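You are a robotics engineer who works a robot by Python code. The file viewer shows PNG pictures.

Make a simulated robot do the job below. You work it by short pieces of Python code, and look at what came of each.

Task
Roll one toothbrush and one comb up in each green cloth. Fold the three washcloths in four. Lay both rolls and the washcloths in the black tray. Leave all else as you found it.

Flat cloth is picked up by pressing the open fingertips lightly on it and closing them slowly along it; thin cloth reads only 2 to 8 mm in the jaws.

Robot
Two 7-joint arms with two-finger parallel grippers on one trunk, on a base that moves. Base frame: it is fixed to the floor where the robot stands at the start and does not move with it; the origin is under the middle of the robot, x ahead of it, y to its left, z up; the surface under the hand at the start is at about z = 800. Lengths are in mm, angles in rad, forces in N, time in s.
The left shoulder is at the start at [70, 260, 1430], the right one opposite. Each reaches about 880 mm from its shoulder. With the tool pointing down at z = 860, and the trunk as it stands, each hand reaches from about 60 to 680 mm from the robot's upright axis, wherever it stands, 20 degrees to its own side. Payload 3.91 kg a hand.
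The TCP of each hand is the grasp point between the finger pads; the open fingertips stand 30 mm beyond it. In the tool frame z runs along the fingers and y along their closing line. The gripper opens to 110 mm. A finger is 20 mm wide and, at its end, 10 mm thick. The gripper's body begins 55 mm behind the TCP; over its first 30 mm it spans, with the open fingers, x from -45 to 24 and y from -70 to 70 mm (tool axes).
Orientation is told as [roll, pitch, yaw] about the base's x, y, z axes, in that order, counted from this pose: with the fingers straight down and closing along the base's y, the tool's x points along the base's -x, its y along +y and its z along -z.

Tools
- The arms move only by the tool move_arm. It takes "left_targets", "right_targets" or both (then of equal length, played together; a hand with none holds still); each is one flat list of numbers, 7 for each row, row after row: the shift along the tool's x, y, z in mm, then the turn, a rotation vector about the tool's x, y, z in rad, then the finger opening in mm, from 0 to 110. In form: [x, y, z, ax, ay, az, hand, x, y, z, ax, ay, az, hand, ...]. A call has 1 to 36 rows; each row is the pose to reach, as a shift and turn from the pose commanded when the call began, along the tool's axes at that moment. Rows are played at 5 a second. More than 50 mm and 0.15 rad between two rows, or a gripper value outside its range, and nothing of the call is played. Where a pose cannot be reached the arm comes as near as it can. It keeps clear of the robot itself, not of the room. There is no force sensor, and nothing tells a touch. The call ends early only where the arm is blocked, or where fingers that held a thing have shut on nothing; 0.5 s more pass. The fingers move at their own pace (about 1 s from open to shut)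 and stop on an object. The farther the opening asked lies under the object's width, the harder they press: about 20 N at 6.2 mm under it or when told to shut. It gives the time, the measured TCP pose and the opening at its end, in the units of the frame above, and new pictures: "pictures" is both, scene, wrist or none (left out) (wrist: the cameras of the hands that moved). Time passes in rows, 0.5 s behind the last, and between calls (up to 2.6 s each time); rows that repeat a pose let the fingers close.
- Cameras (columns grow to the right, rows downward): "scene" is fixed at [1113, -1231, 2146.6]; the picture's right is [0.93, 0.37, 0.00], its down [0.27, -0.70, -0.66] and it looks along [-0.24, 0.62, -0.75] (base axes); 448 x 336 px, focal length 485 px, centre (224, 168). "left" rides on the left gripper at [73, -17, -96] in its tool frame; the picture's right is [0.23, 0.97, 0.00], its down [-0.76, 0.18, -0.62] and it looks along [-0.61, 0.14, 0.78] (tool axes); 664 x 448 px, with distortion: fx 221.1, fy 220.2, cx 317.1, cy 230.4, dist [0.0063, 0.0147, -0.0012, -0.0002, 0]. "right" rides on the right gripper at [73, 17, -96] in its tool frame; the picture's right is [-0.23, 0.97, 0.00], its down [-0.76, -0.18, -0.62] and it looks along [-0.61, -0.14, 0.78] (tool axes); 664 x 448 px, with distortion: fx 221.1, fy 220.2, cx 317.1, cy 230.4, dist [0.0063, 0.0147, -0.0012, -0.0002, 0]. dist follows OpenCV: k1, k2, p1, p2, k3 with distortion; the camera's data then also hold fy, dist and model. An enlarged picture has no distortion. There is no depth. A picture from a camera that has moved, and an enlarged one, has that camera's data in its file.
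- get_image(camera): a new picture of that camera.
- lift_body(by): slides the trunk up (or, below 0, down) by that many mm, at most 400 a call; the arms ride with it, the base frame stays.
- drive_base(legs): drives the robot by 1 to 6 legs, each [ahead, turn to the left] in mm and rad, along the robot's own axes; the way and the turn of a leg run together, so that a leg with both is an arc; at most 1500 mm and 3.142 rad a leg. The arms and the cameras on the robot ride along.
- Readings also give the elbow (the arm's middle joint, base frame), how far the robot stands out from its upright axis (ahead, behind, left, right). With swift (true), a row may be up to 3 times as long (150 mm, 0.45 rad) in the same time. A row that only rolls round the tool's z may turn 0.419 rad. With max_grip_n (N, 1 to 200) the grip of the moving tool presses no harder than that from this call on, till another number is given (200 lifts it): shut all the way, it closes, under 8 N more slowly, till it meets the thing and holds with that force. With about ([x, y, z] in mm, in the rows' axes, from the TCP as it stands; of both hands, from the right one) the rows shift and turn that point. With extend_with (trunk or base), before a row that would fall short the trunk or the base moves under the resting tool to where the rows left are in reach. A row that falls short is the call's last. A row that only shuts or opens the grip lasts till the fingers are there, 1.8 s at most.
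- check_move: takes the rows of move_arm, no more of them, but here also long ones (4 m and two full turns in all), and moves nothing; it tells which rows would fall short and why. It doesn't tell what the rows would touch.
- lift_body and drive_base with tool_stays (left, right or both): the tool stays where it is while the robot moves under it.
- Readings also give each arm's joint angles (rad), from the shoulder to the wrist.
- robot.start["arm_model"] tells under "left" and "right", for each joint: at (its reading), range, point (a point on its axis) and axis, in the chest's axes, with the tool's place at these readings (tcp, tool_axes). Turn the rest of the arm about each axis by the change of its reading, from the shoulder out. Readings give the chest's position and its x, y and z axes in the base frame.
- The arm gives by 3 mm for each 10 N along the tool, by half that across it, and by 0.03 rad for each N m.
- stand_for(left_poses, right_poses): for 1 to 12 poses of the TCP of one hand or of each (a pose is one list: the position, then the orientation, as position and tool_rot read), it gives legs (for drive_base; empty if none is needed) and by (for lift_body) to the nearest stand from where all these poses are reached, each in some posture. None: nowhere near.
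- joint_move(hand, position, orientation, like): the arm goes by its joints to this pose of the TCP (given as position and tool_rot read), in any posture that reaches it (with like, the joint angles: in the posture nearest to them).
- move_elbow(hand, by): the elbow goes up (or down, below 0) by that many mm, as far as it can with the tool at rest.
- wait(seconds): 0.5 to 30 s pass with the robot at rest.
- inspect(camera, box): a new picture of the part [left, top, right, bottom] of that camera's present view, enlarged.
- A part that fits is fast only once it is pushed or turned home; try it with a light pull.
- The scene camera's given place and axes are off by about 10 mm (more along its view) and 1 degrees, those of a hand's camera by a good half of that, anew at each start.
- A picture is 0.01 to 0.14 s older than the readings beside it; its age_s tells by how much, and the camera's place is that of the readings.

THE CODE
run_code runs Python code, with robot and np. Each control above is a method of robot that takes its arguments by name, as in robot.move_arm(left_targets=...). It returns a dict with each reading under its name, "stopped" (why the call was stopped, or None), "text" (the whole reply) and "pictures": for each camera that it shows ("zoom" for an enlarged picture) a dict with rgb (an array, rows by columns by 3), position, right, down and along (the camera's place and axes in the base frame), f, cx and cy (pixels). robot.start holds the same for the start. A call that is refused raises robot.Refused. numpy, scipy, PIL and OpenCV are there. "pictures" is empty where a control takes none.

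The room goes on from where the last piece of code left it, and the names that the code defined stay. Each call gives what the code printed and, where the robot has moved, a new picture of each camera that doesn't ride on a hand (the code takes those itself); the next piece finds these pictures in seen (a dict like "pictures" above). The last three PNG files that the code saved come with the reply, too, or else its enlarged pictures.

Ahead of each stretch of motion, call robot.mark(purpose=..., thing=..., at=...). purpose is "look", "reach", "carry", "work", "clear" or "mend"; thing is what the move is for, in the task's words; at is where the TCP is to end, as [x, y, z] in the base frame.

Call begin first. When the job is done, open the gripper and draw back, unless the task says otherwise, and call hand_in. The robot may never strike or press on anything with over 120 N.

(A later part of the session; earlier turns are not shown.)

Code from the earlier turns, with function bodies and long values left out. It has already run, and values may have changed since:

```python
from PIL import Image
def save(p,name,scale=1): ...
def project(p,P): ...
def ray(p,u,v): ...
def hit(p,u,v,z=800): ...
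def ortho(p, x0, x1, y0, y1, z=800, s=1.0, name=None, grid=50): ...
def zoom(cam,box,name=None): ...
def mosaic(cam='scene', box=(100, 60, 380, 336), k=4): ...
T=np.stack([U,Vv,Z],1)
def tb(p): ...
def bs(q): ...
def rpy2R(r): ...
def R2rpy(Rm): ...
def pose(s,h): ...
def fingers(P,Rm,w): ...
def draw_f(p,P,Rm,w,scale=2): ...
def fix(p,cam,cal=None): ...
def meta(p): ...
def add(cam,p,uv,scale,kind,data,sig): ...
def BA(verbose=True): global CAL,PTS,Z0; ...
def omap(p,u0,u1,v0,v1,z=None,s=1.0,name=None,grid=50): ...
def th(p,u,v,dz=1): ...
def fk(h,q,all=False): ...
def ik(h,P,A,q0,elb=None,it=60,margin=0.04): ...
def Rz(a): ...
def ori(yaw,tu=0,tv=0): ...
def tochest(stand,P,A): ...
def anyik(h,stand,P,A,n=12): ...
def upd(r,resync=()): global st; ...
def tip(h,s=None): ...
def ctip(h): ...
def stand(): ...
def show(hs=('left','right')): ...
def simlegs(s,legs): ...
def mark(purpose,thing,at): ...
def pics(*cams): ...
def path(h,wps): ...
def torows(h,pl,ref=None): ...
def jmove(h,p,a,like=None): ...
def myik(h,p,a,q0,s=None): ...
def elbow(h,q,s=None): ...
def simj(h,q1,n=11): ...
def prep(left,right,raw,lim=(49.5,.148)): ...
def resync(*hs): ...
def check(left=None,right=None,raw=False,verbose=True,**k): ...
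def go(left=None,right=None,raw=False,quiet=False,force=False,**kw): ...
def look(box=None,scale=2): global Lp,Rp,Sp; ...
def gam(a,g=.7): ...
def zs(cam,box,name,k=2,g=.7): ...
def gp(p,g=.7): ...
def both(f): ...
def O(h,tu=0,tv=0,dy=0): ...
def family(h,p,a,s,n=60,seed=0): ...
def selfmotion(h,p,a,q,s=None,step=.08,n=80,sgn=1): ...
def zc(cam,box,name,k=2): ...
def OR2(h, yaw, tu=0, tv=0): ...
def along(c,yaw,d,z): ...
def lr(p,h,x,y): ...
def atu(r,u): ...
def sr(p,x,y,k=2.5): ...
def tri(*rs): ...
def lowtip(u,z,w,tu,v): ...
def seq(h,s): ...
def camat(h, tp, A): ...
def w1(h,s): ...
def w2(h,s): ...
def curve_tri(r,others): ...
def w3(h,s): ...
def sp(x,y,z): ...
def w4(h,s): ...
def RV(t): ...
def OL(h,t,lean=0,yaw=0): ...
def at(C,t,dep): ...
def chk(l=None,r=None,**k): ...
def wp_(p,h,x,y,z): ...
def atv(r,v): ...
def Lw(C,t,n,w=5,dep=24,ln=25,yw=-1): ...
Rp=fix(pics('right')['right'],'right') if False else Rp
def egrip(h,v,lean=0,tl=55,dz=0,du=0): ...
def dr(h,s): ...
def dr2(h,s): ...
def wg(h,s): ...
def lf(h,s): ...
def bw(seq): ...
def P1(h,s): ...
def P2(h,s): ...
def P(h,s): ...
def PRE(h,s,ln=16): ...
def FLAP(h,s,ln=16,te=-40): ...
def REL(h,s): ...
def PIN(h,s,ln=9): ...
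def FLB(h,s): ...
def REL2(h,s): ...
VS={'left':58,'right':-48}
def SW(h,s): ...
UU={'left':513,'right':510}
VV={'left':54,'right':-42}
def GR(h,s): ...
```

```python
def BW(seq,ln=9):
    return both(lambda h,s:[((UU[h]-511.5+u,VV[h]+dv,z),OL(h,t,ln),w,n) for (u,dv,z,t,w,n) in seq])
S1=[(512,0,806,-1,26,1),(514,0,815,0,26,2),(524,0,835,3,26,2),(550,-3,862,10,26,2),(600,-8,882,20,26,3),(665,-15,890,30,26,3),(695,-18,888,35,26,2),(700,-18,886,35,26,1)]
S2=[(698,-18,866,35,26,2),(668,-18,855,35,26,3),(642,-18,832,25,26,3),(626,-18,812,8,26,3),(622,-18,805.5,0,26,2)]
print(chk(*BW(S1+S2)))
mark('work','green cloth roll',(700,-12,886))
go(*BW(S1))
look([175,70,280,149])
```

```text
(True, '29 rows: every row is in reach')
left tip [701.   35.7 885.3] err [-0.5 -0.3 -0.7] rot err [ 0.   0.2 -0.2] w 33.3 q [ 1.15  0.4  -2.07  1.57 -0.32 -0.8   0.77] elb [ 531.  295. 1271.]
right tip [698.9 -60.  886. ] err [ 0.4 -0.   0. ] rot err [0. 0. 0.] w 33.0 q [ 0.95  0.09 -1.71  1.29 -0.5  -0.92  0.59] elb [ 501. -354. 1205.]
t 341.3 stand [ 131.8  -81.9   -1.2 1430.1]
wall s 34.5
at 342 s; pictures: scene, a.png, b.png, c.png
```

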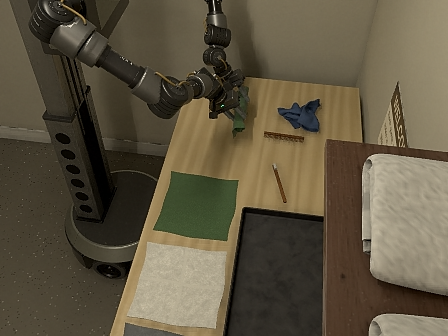

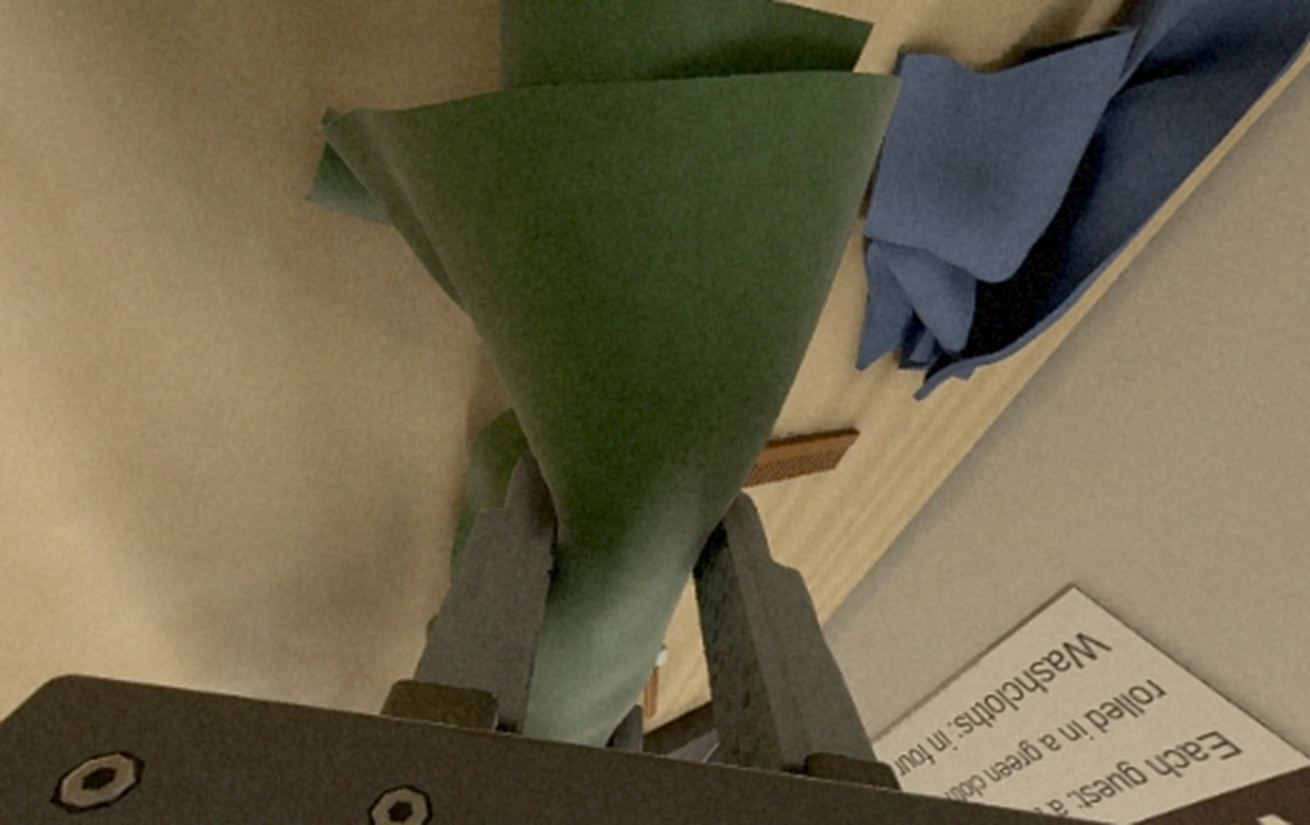

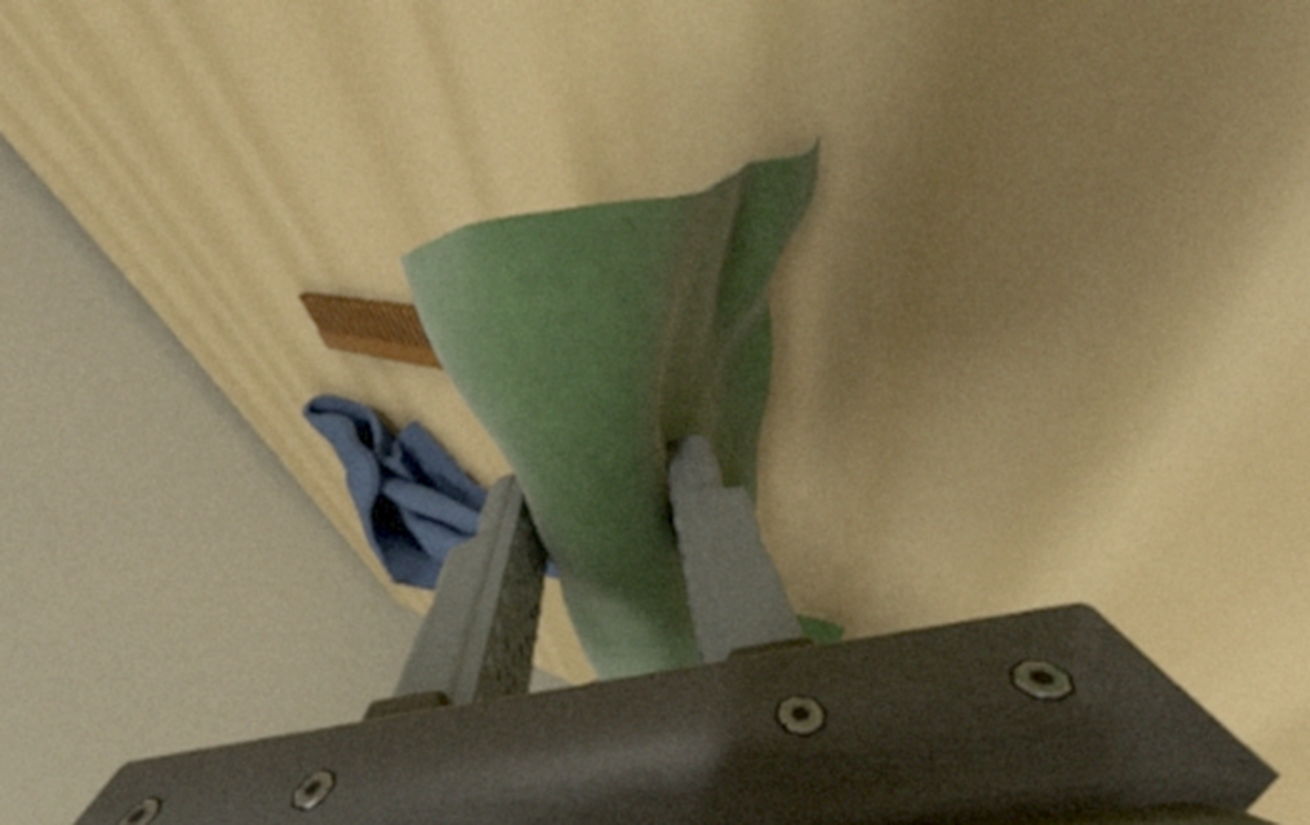

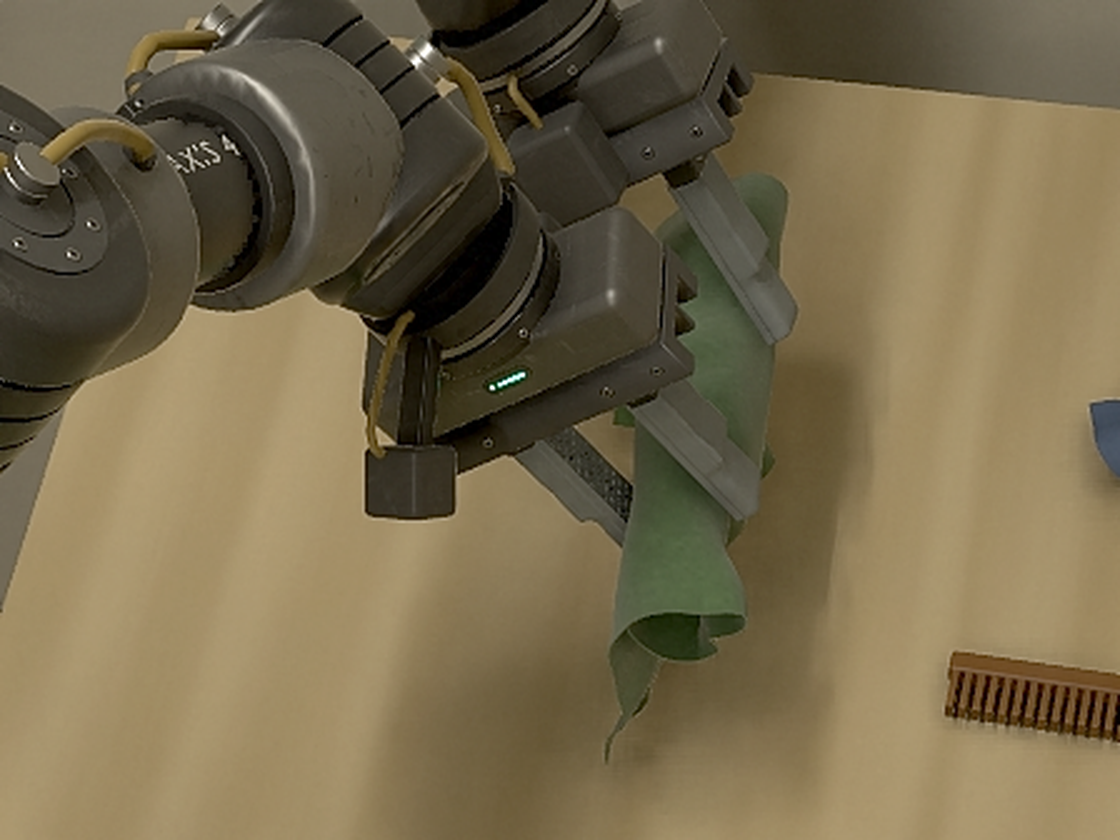

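```python
print('R corner',tri(lr(Rp,'right',820,140),sr(Sp,607,762)))
print('L corner',tri(lr(Lp,'left',308,197),sr(Sp,615,421)),tri(lr(Lp,'left',308,197),lr(Rp,'right',843,632)),tri(lr(Lp,'left',328,112),lr(Rp,'right',843,630)))
print('mid bits',sp(773,462,815),sp(735,540,815))
zc('scene',[222,100,256,146],'c.png',2.5);zc('left',[170,20,330,260],'a.png',1.6);
```

```text
R corner (array([ 673.7, -107.4,  803.2]), [0.5, 0.5])
L corner (array([653. ,  74. , 809.5]), [0.8, 0.8]) (array([653.5,  74.8, 811.7]), [0.2, 0.2]) (array([658.8,  87.5, 802.2]), [2.8, 2.8])
mid bits [716.6  53.1 815. ] [707.2   6.6 815. ]
at 342 s; pictures: c.png, a.png
```

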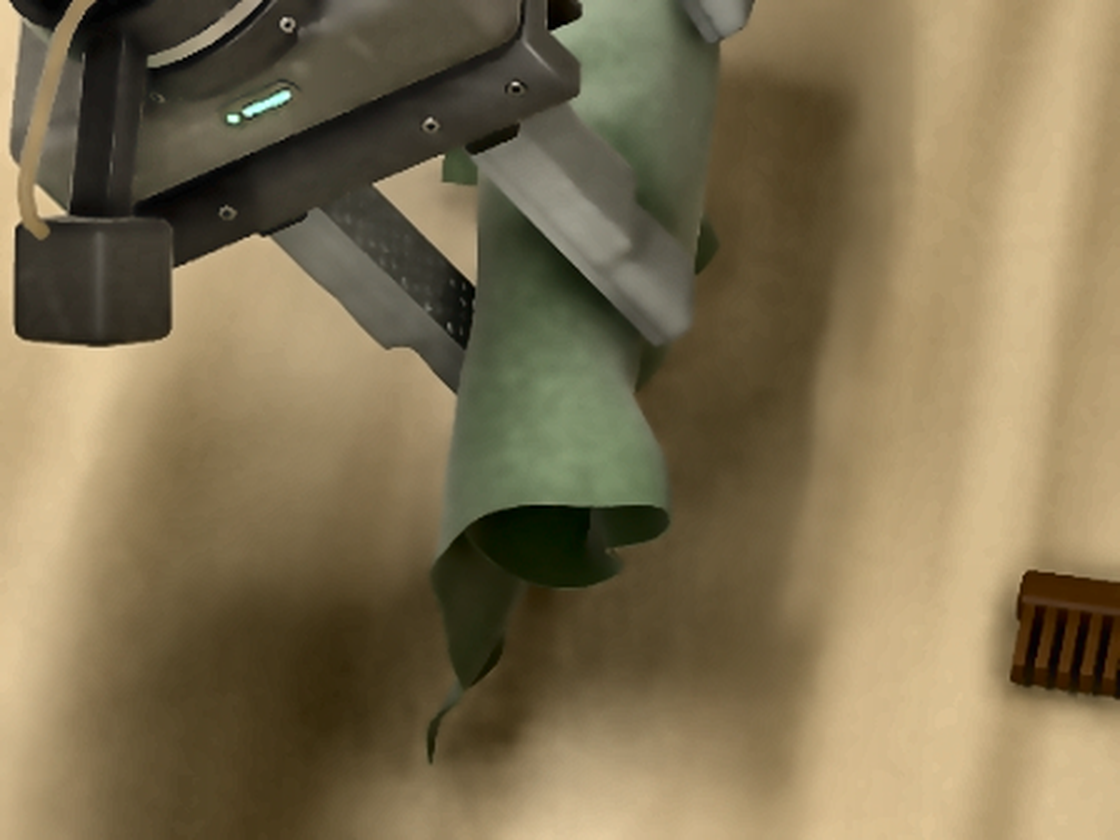

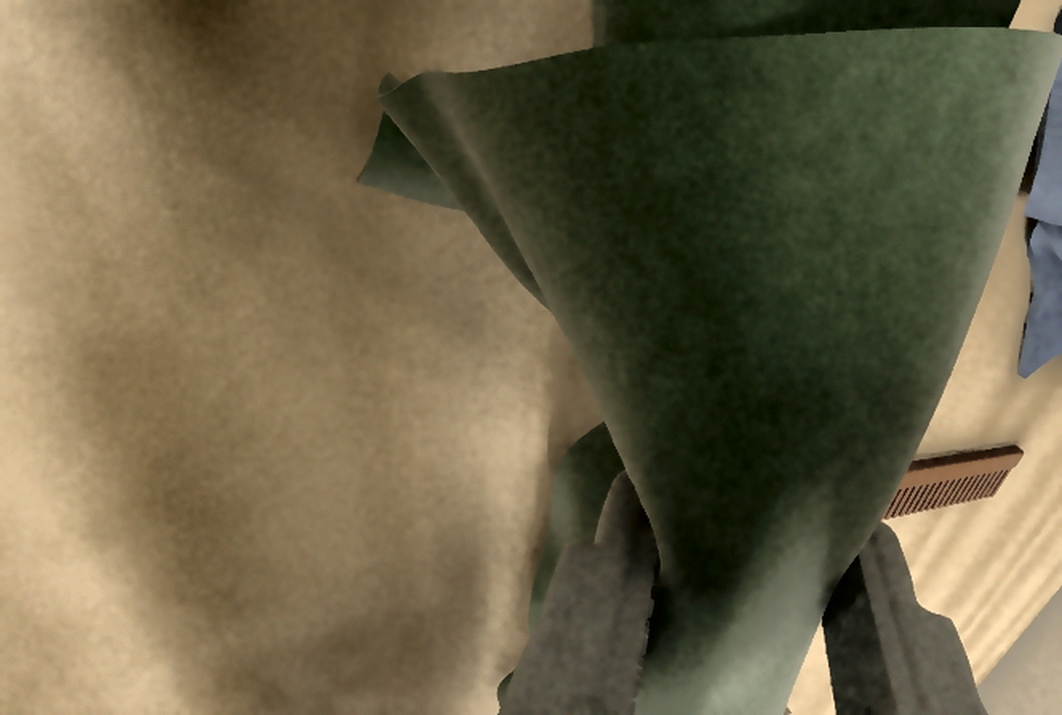

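```python
S2=[(692,-18,875,35,26,1),(650,-18,867,35,26,3),(615,-18,851,33,26,3),(592,-18,834,26,26,2)]
S3=[(578,-18,815,10,26,3),(574,-18,807,0,26,2)]
print(chk(*BW(S2+S3)))
mark('work','green cloth roll',(574,-12,807))
go(*BW(S2))
look([160,80,265,159])
```

```text
(True, '14 rows: every row is in reach')
left tip [592.5  36.4 832.7] err [-1.   0.4 -1.3] rot err [ 0.1 -0.  -0. ] w 33.3 q [ 1.02  0.42 -2.09  1.68 -0.36 -0.88  0.83] elb [ 506.  300. 1232.]
right tip [590.4 -59.3 833.8] err [-0.1  0.7 -0.2] rot err [-0.1  0.1  0.1] w 33.0 q [ 0.79  0.12 -1.69  1.41 -0.58 -1.    0.66] elb [ 464. -363. 1161.]
t 344.0 stand [ 131.8  -81.6   -1.2 1430.2]
wall s 17.8
at 344 s; pictures: scene, a.png, b.png, c.png
```

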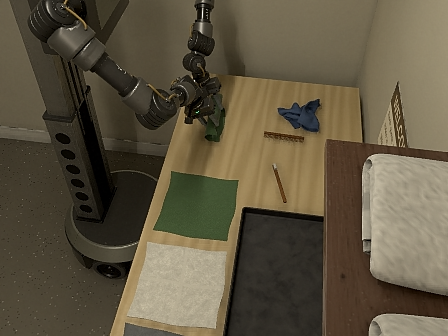

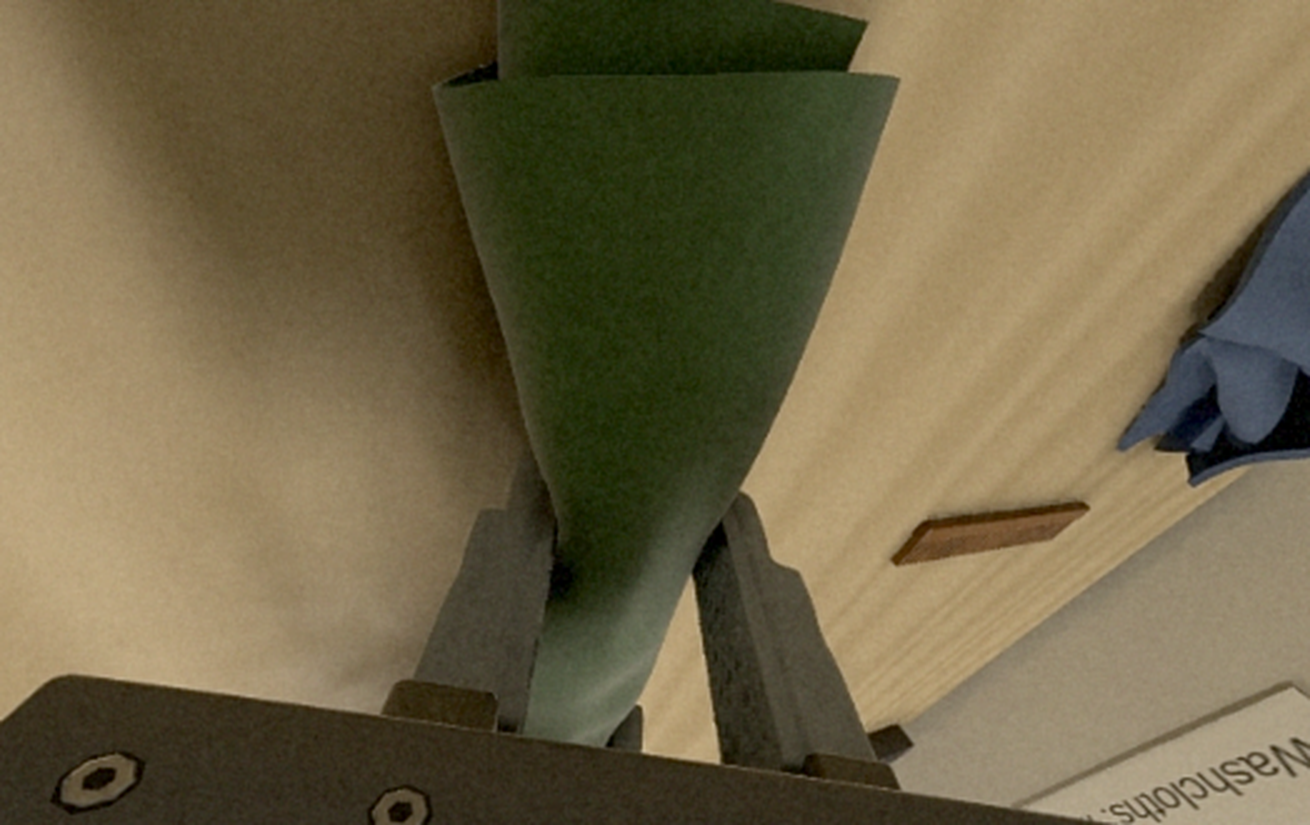

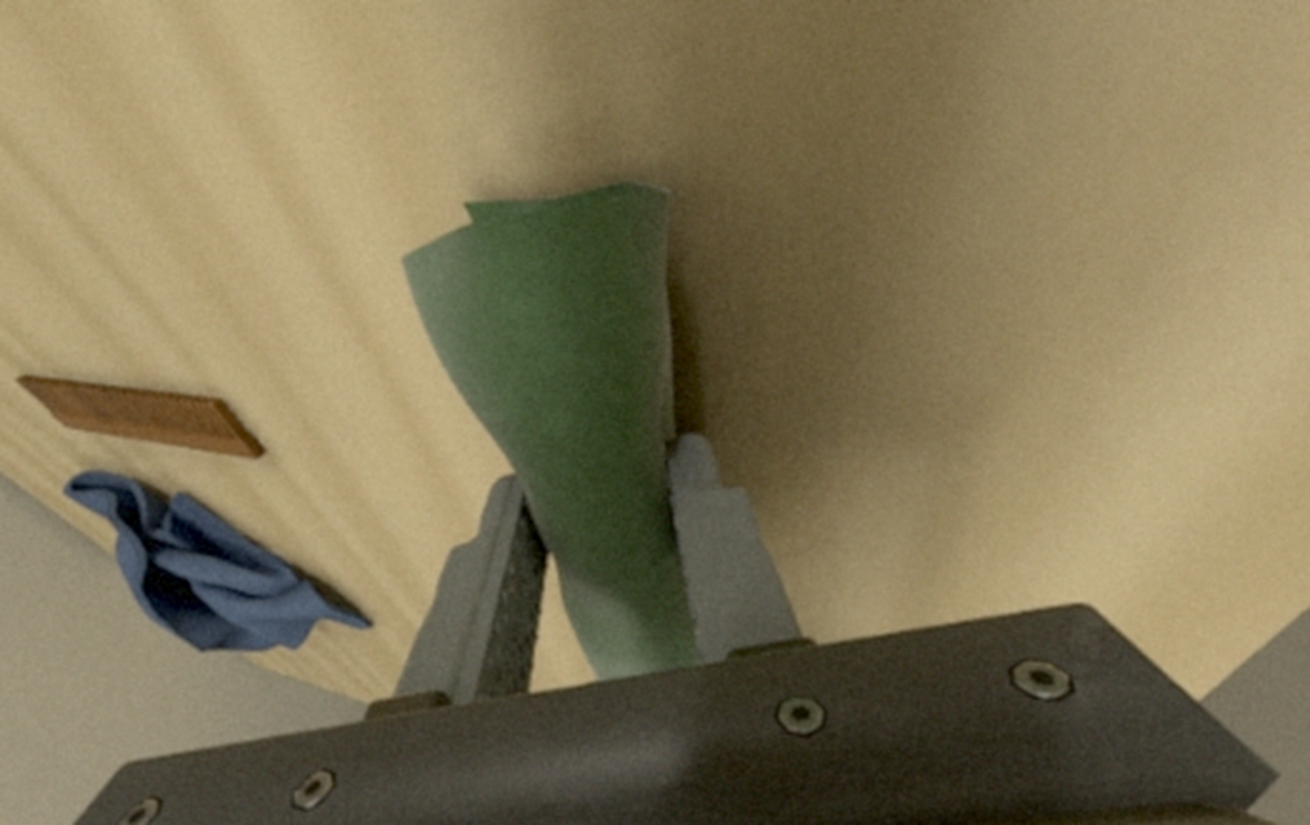

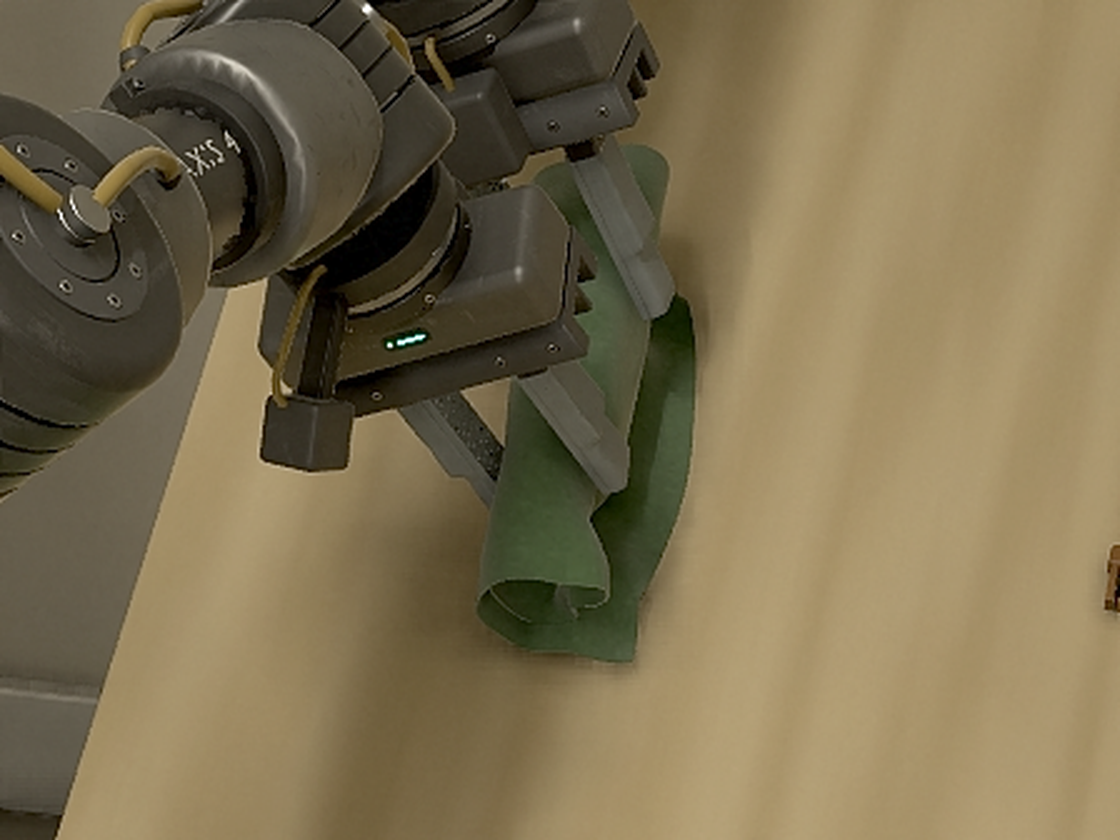

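```python
S3=[(580,-18,816,10,26,3),(577,-18,808,1,26,2),(577,-18,805.5,0,26,1)]
mark('work','green cloth roll',(577,-12,805))
go(*BW(S3),quiet=True)
mark('clear','green cloth roll',(577,-12,880))
go(*BW([(577,-18,806.5,0,40,2),(577,-18,809,0,66,3),(577,-18,830,0,70,2),(580,-18,875,0,70,2)]),max_grip_n=15)
look([160,80,265,159])
```

```text
STOPPED: stopped in row 6 (right hand): the held thing left the tool; the commanded pose is now the measured one
['stopped in row 6 (right hand): the held thing left the tool; the commanded pose is now the measured one']
left tip [577.8  36.1 805.9] err [-0.7  0.1  0.4] rot err [ 0.  -0.4 -0. ] w 25.7 q [ 1.05  0.33 -1.96  1.38 -0.78 -0.3   0.99] elb [ 521.  265. 1237.]
right tip [575.1 -59.9 806.1] err [-0.4  0.1  0.6] rot err [-0.1 -0.4 -0.1] w 26.3 q [ 0.79 -0.02 -1.4   0.98 -1.05 -0.61  0.67] elb [ 468. -311. 1167.]
t 345.8 stand [ 131.3  -81.9   -1.2 1429.9]
Traceback (most recent call last):
  File "code180", line 3, in <module>
    go(*BW(S3),quiet=True)
    ~~^^^^^^^^^^^^^^^^^^^^
  File "code25", line 27, in go
    show(pls.keys()); resync(*pls); raise RuntimeError('call ended early')
                                    ^^^^^^^^^^^^^^^^^^^^^^^^^^^^^^^^^^^^^^
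RuntimeError: call ended early
at 346 s; pictures: scene
```

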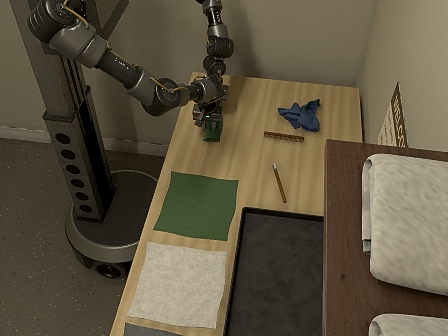

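```python
look([160,80,265,159])
```

```text
at 346 s; pictures: a.png, b.png, c.png
```

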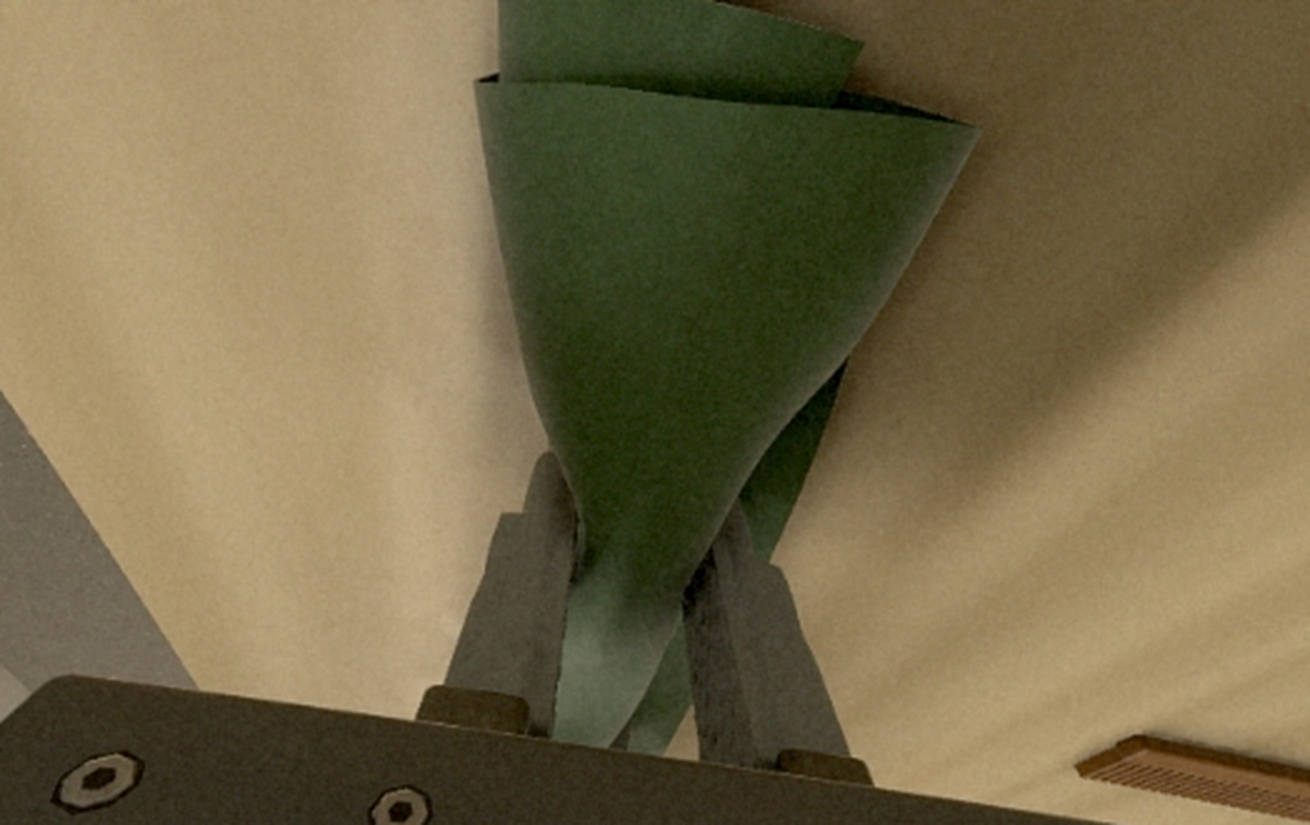

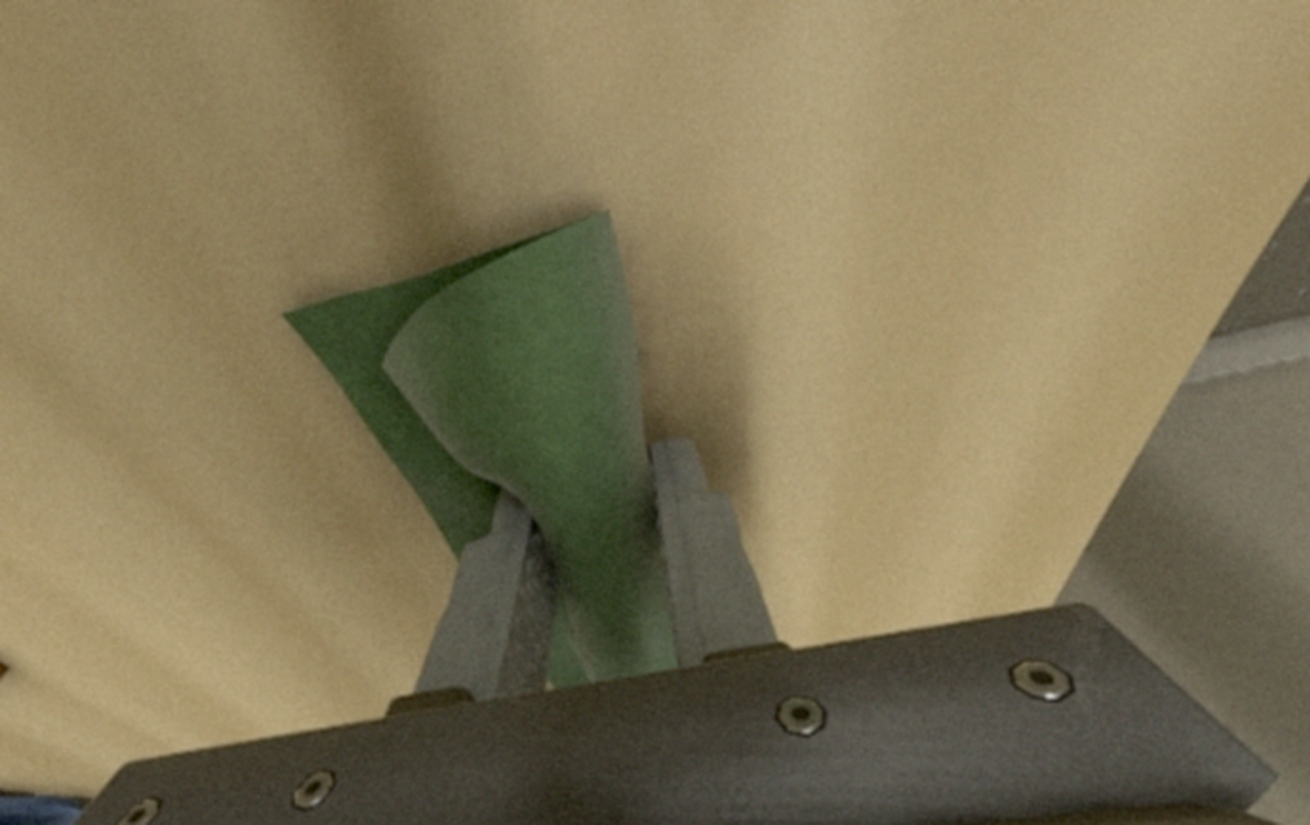

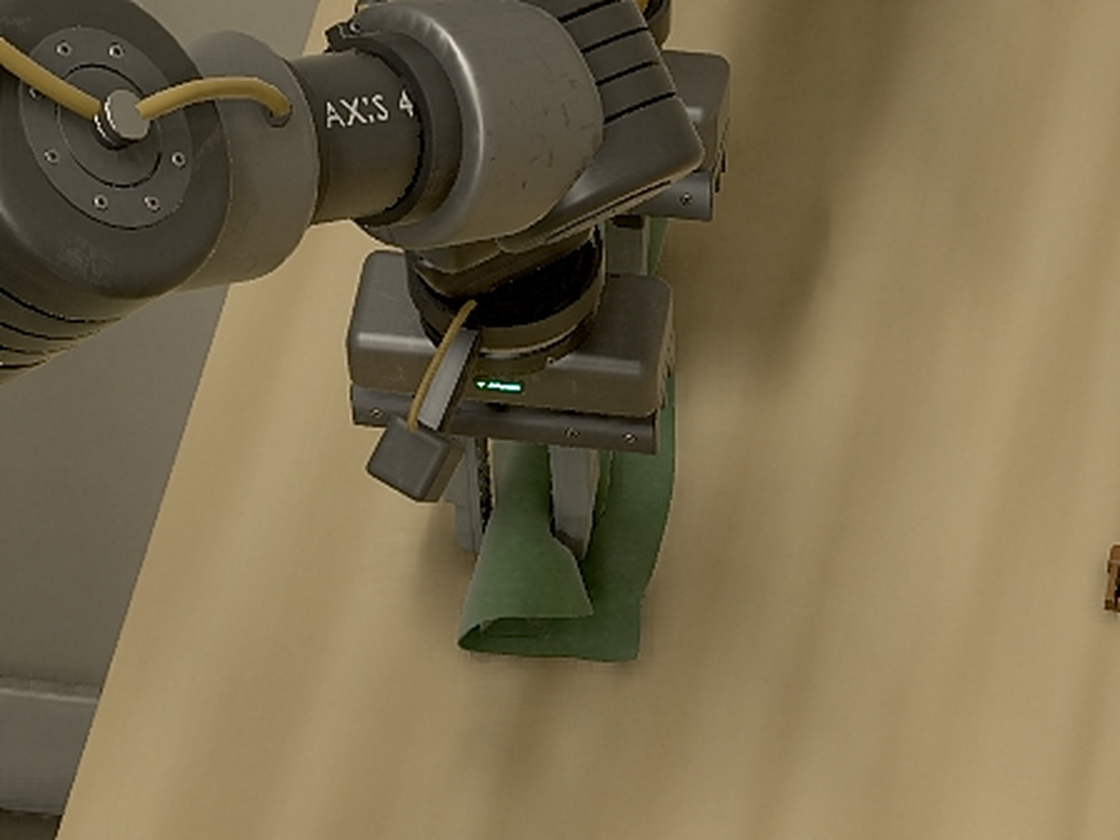

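```python
mark('clear','green cloth roll',(580,-12,880))
go(*BW([(578,-18,807,0,40,3),(580,-18,809,0,66,3),(581,-18,830,0,70,2),(584,-18,880,0,70,2)]),max_grip_n=15)
look([160,80,265,159])
```

```text
left tip [585.2  36.5 880.5] err [-0.3  0.5  0.5] rot err [ 0.  -0.1 -0.1] w 70.5 q [ 1.17  0.39 -1.89  1.58 -0.94 -0.32  1.13] elb [ 537.  287. 1279.]
right tip [582.6 -60.1 879.9] err [ 0.1 -0.1 -0.1] rot err [-0.2 -0.1 -0. ] w 70.2 q [ 0.86  0.01 -1.29  1.18 -1.32 -0.66  0.9 ] elb [ 489. -323. 1189.]
t 348.4 stand [ 131.7  -81.6   -1.2 1429.8]
wall s 14.8
at 348 s; pictures: scene, a.png, b.png, c.png
```

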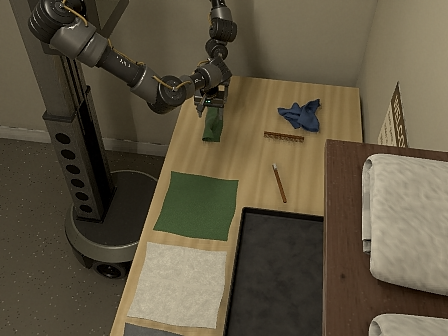

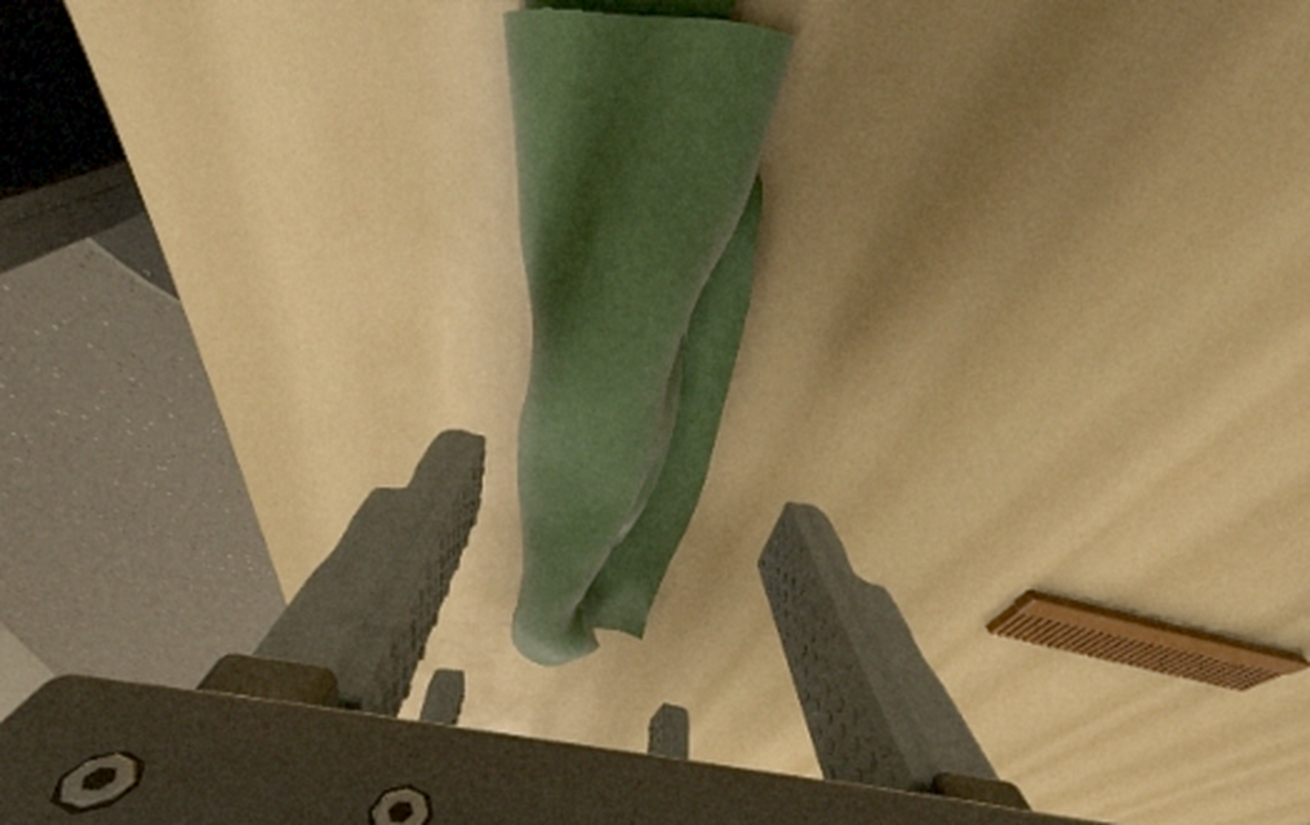

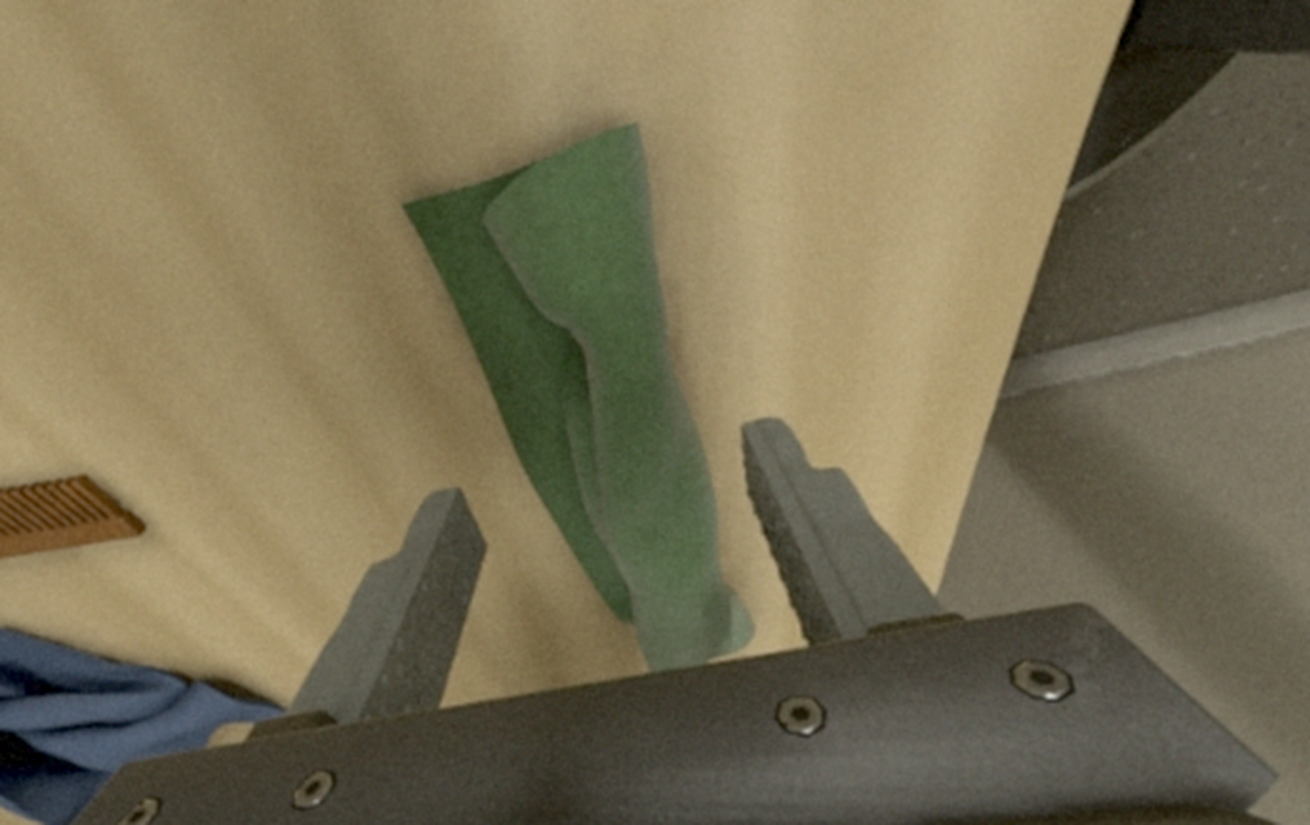

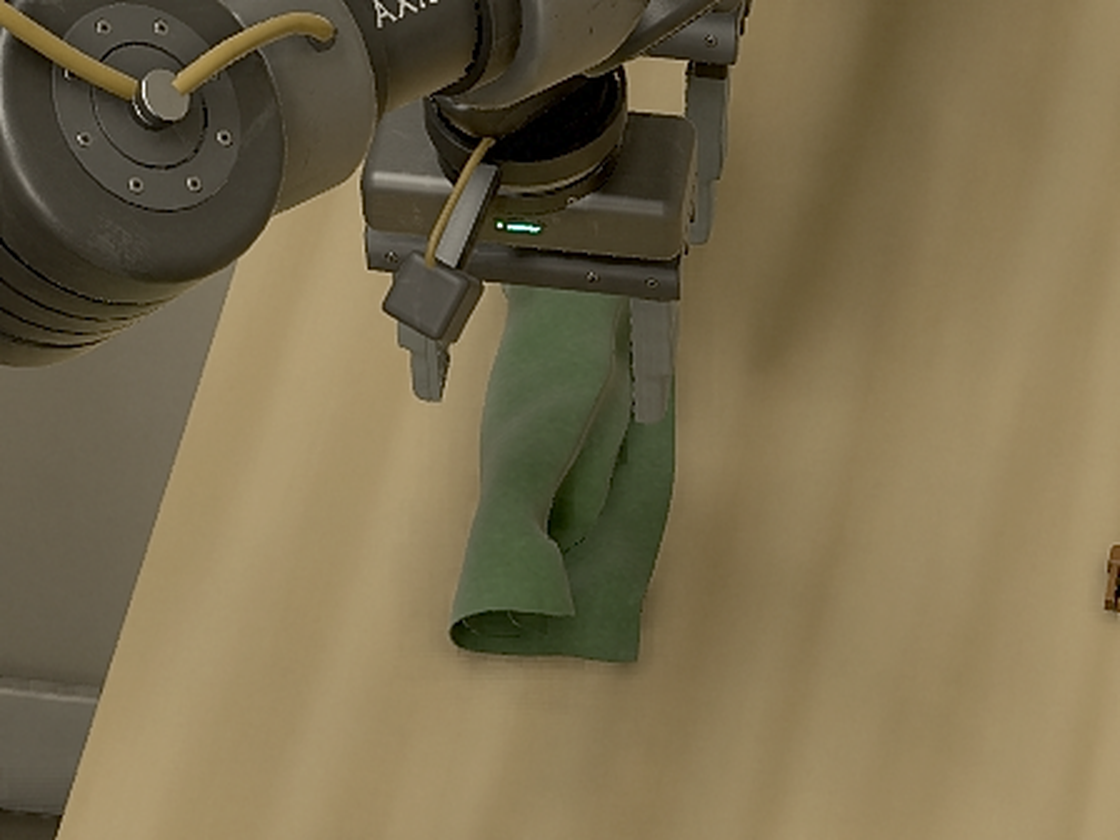

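```python
zs('scene',[199,126,223,146],'c.png',2.4,.45)
zs('left',[250,0,410,60],'a.png',1.8,.5)
Lraw=pics('left')[0]; Image.fromarray(gam(Lraw['rgb'],.6)).resize((1328,896),Image.LANCZOS).save('b.png')
print('rear',[wp_(Lp,'left',*p,815) for p in [(505,15),(522,250),(530,350),(518,450),(512,635)]])
print('front',[wp_(Lp,'left',*p,818) for p in [(795,40),(750,200),(690,320),(660,450),(590,590)]])
print('tail',[wp_(Lp,'left',*p,801) for p in [(762,185),(745,320),(700,500),(643,637)]],wp_(Rp,'right',402,206,801))
```

```text
rear [array([537.4, 108.8, 815. ]), array([544.9,  65.3, 815. ]), array([549.9,  37.7, 815. ]), array([549.6,  -0.5, 815. ]), array([ 556.7, -114.7,  815. ])]
front [array([598.4, 119. , 818. ]), array([600.4,  90.9, 818. ]), array([595. ,  59.5, 818. ]), array([598.8,  14.3, 818. ]), array([588.7, -66. , 818. ])]
tail [array([605.6,  91.6, 801. ]), array([614.9,  57.2, 801. ]), array([625.1, -16.4, 801. ]), array([ 626.4, -115.9,  801. ])] [ 626.7 -115.6  801. ]
at 348 s; pictures: c.png, a.png, b.png
```

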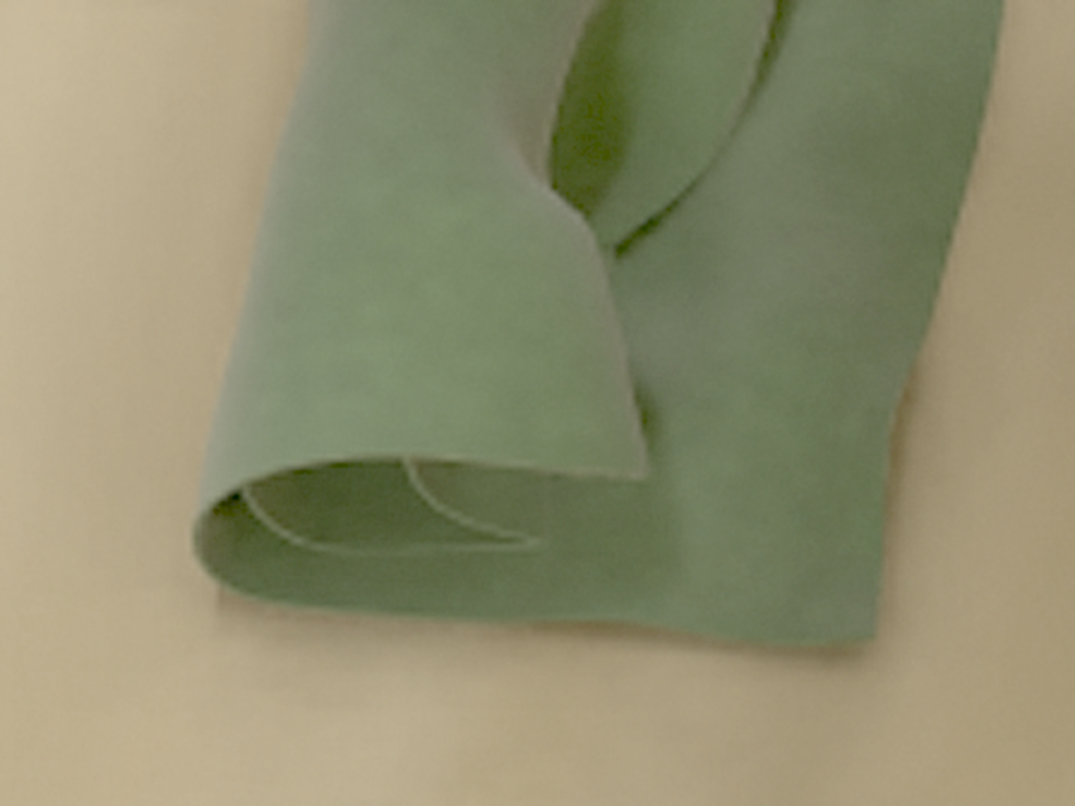

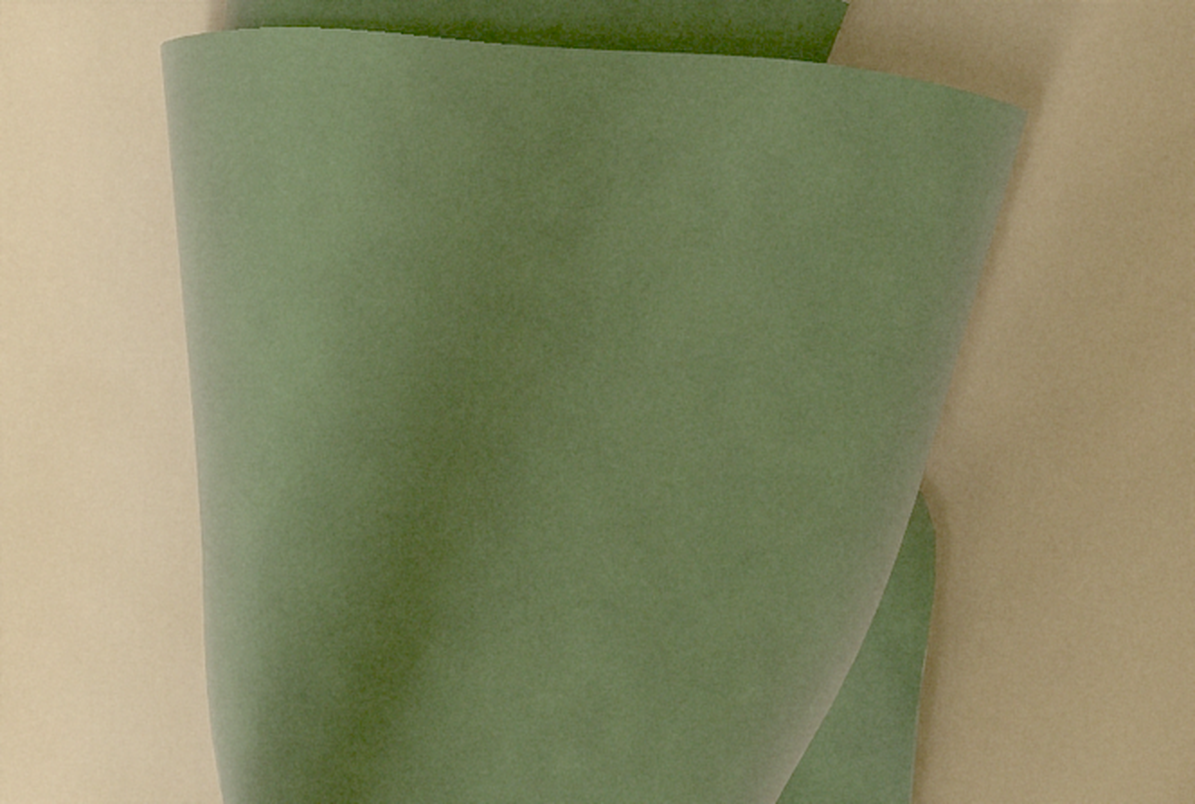

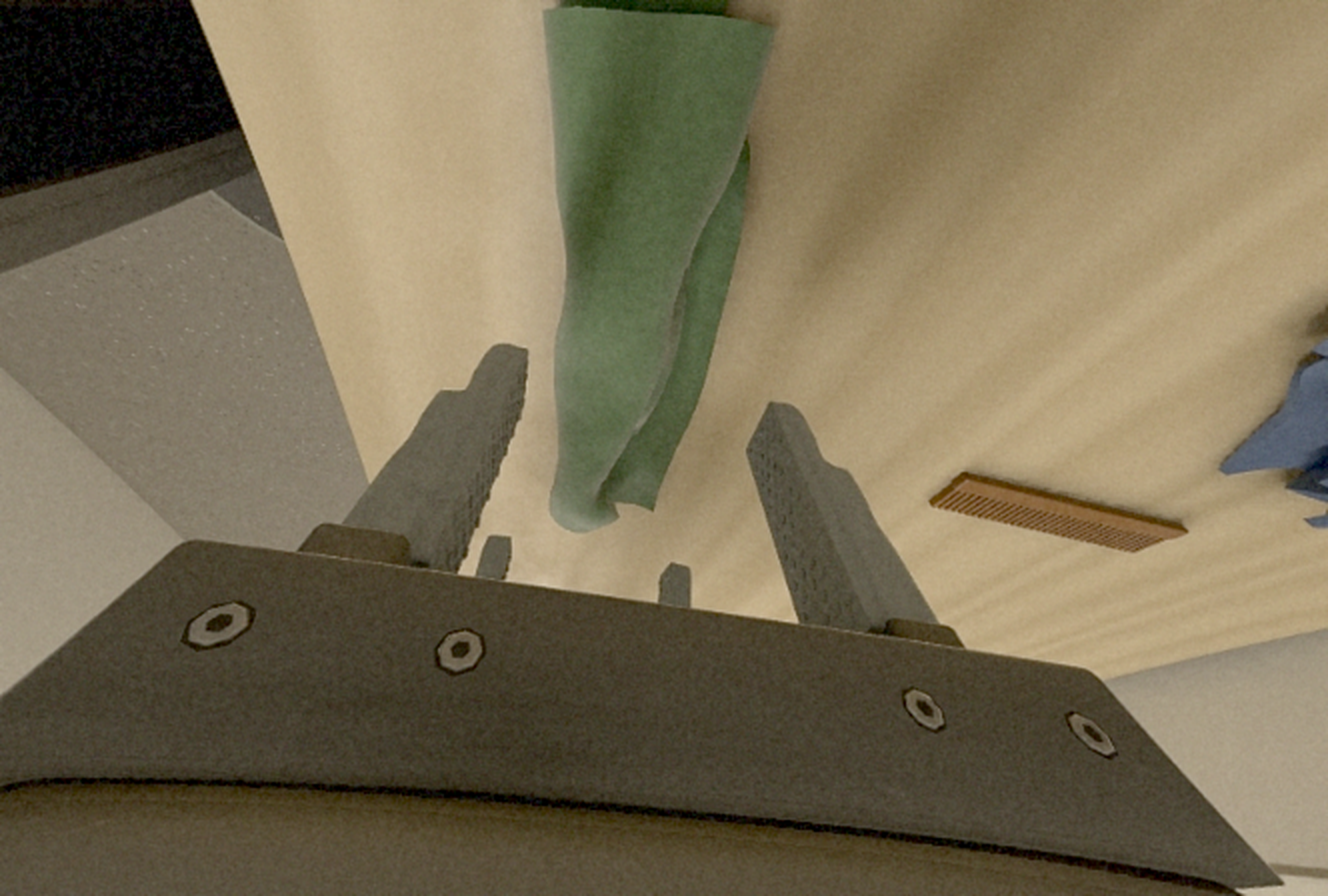

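```python
M=fix(mosaic('scene',(150,110,330,260),4),'scene')
omap(gp(M),760,1000,-430,20,806,2.6,'c.png',25)
def pose6(p,a):
    A=T@a; P=bs(p)-30*A[:,2]; return [float(x) for x in list(P)+list(R2rpy(A))]
for t in (0,10,20):
    r=robot.stand_for(left_poses=[pose6((874,-50,802),ori(0,20,0))],right_poses=[pose6((873,-294,802),OR2('right',17,t,0))])
    print(t,r['text'])
```

```text
0 legs: [[150.0, 0.0]]
by: -300.0
10 legs: [[0.0, -0.464], [167.7, 0.0], [0.0, 0.464]]
by: -200.0
20 legs: [[0.0, -0.464], [167.7, 0.0], [0.0, 0.464]]
by: -200.0
at 348 s; pictures: scene, c.png
```

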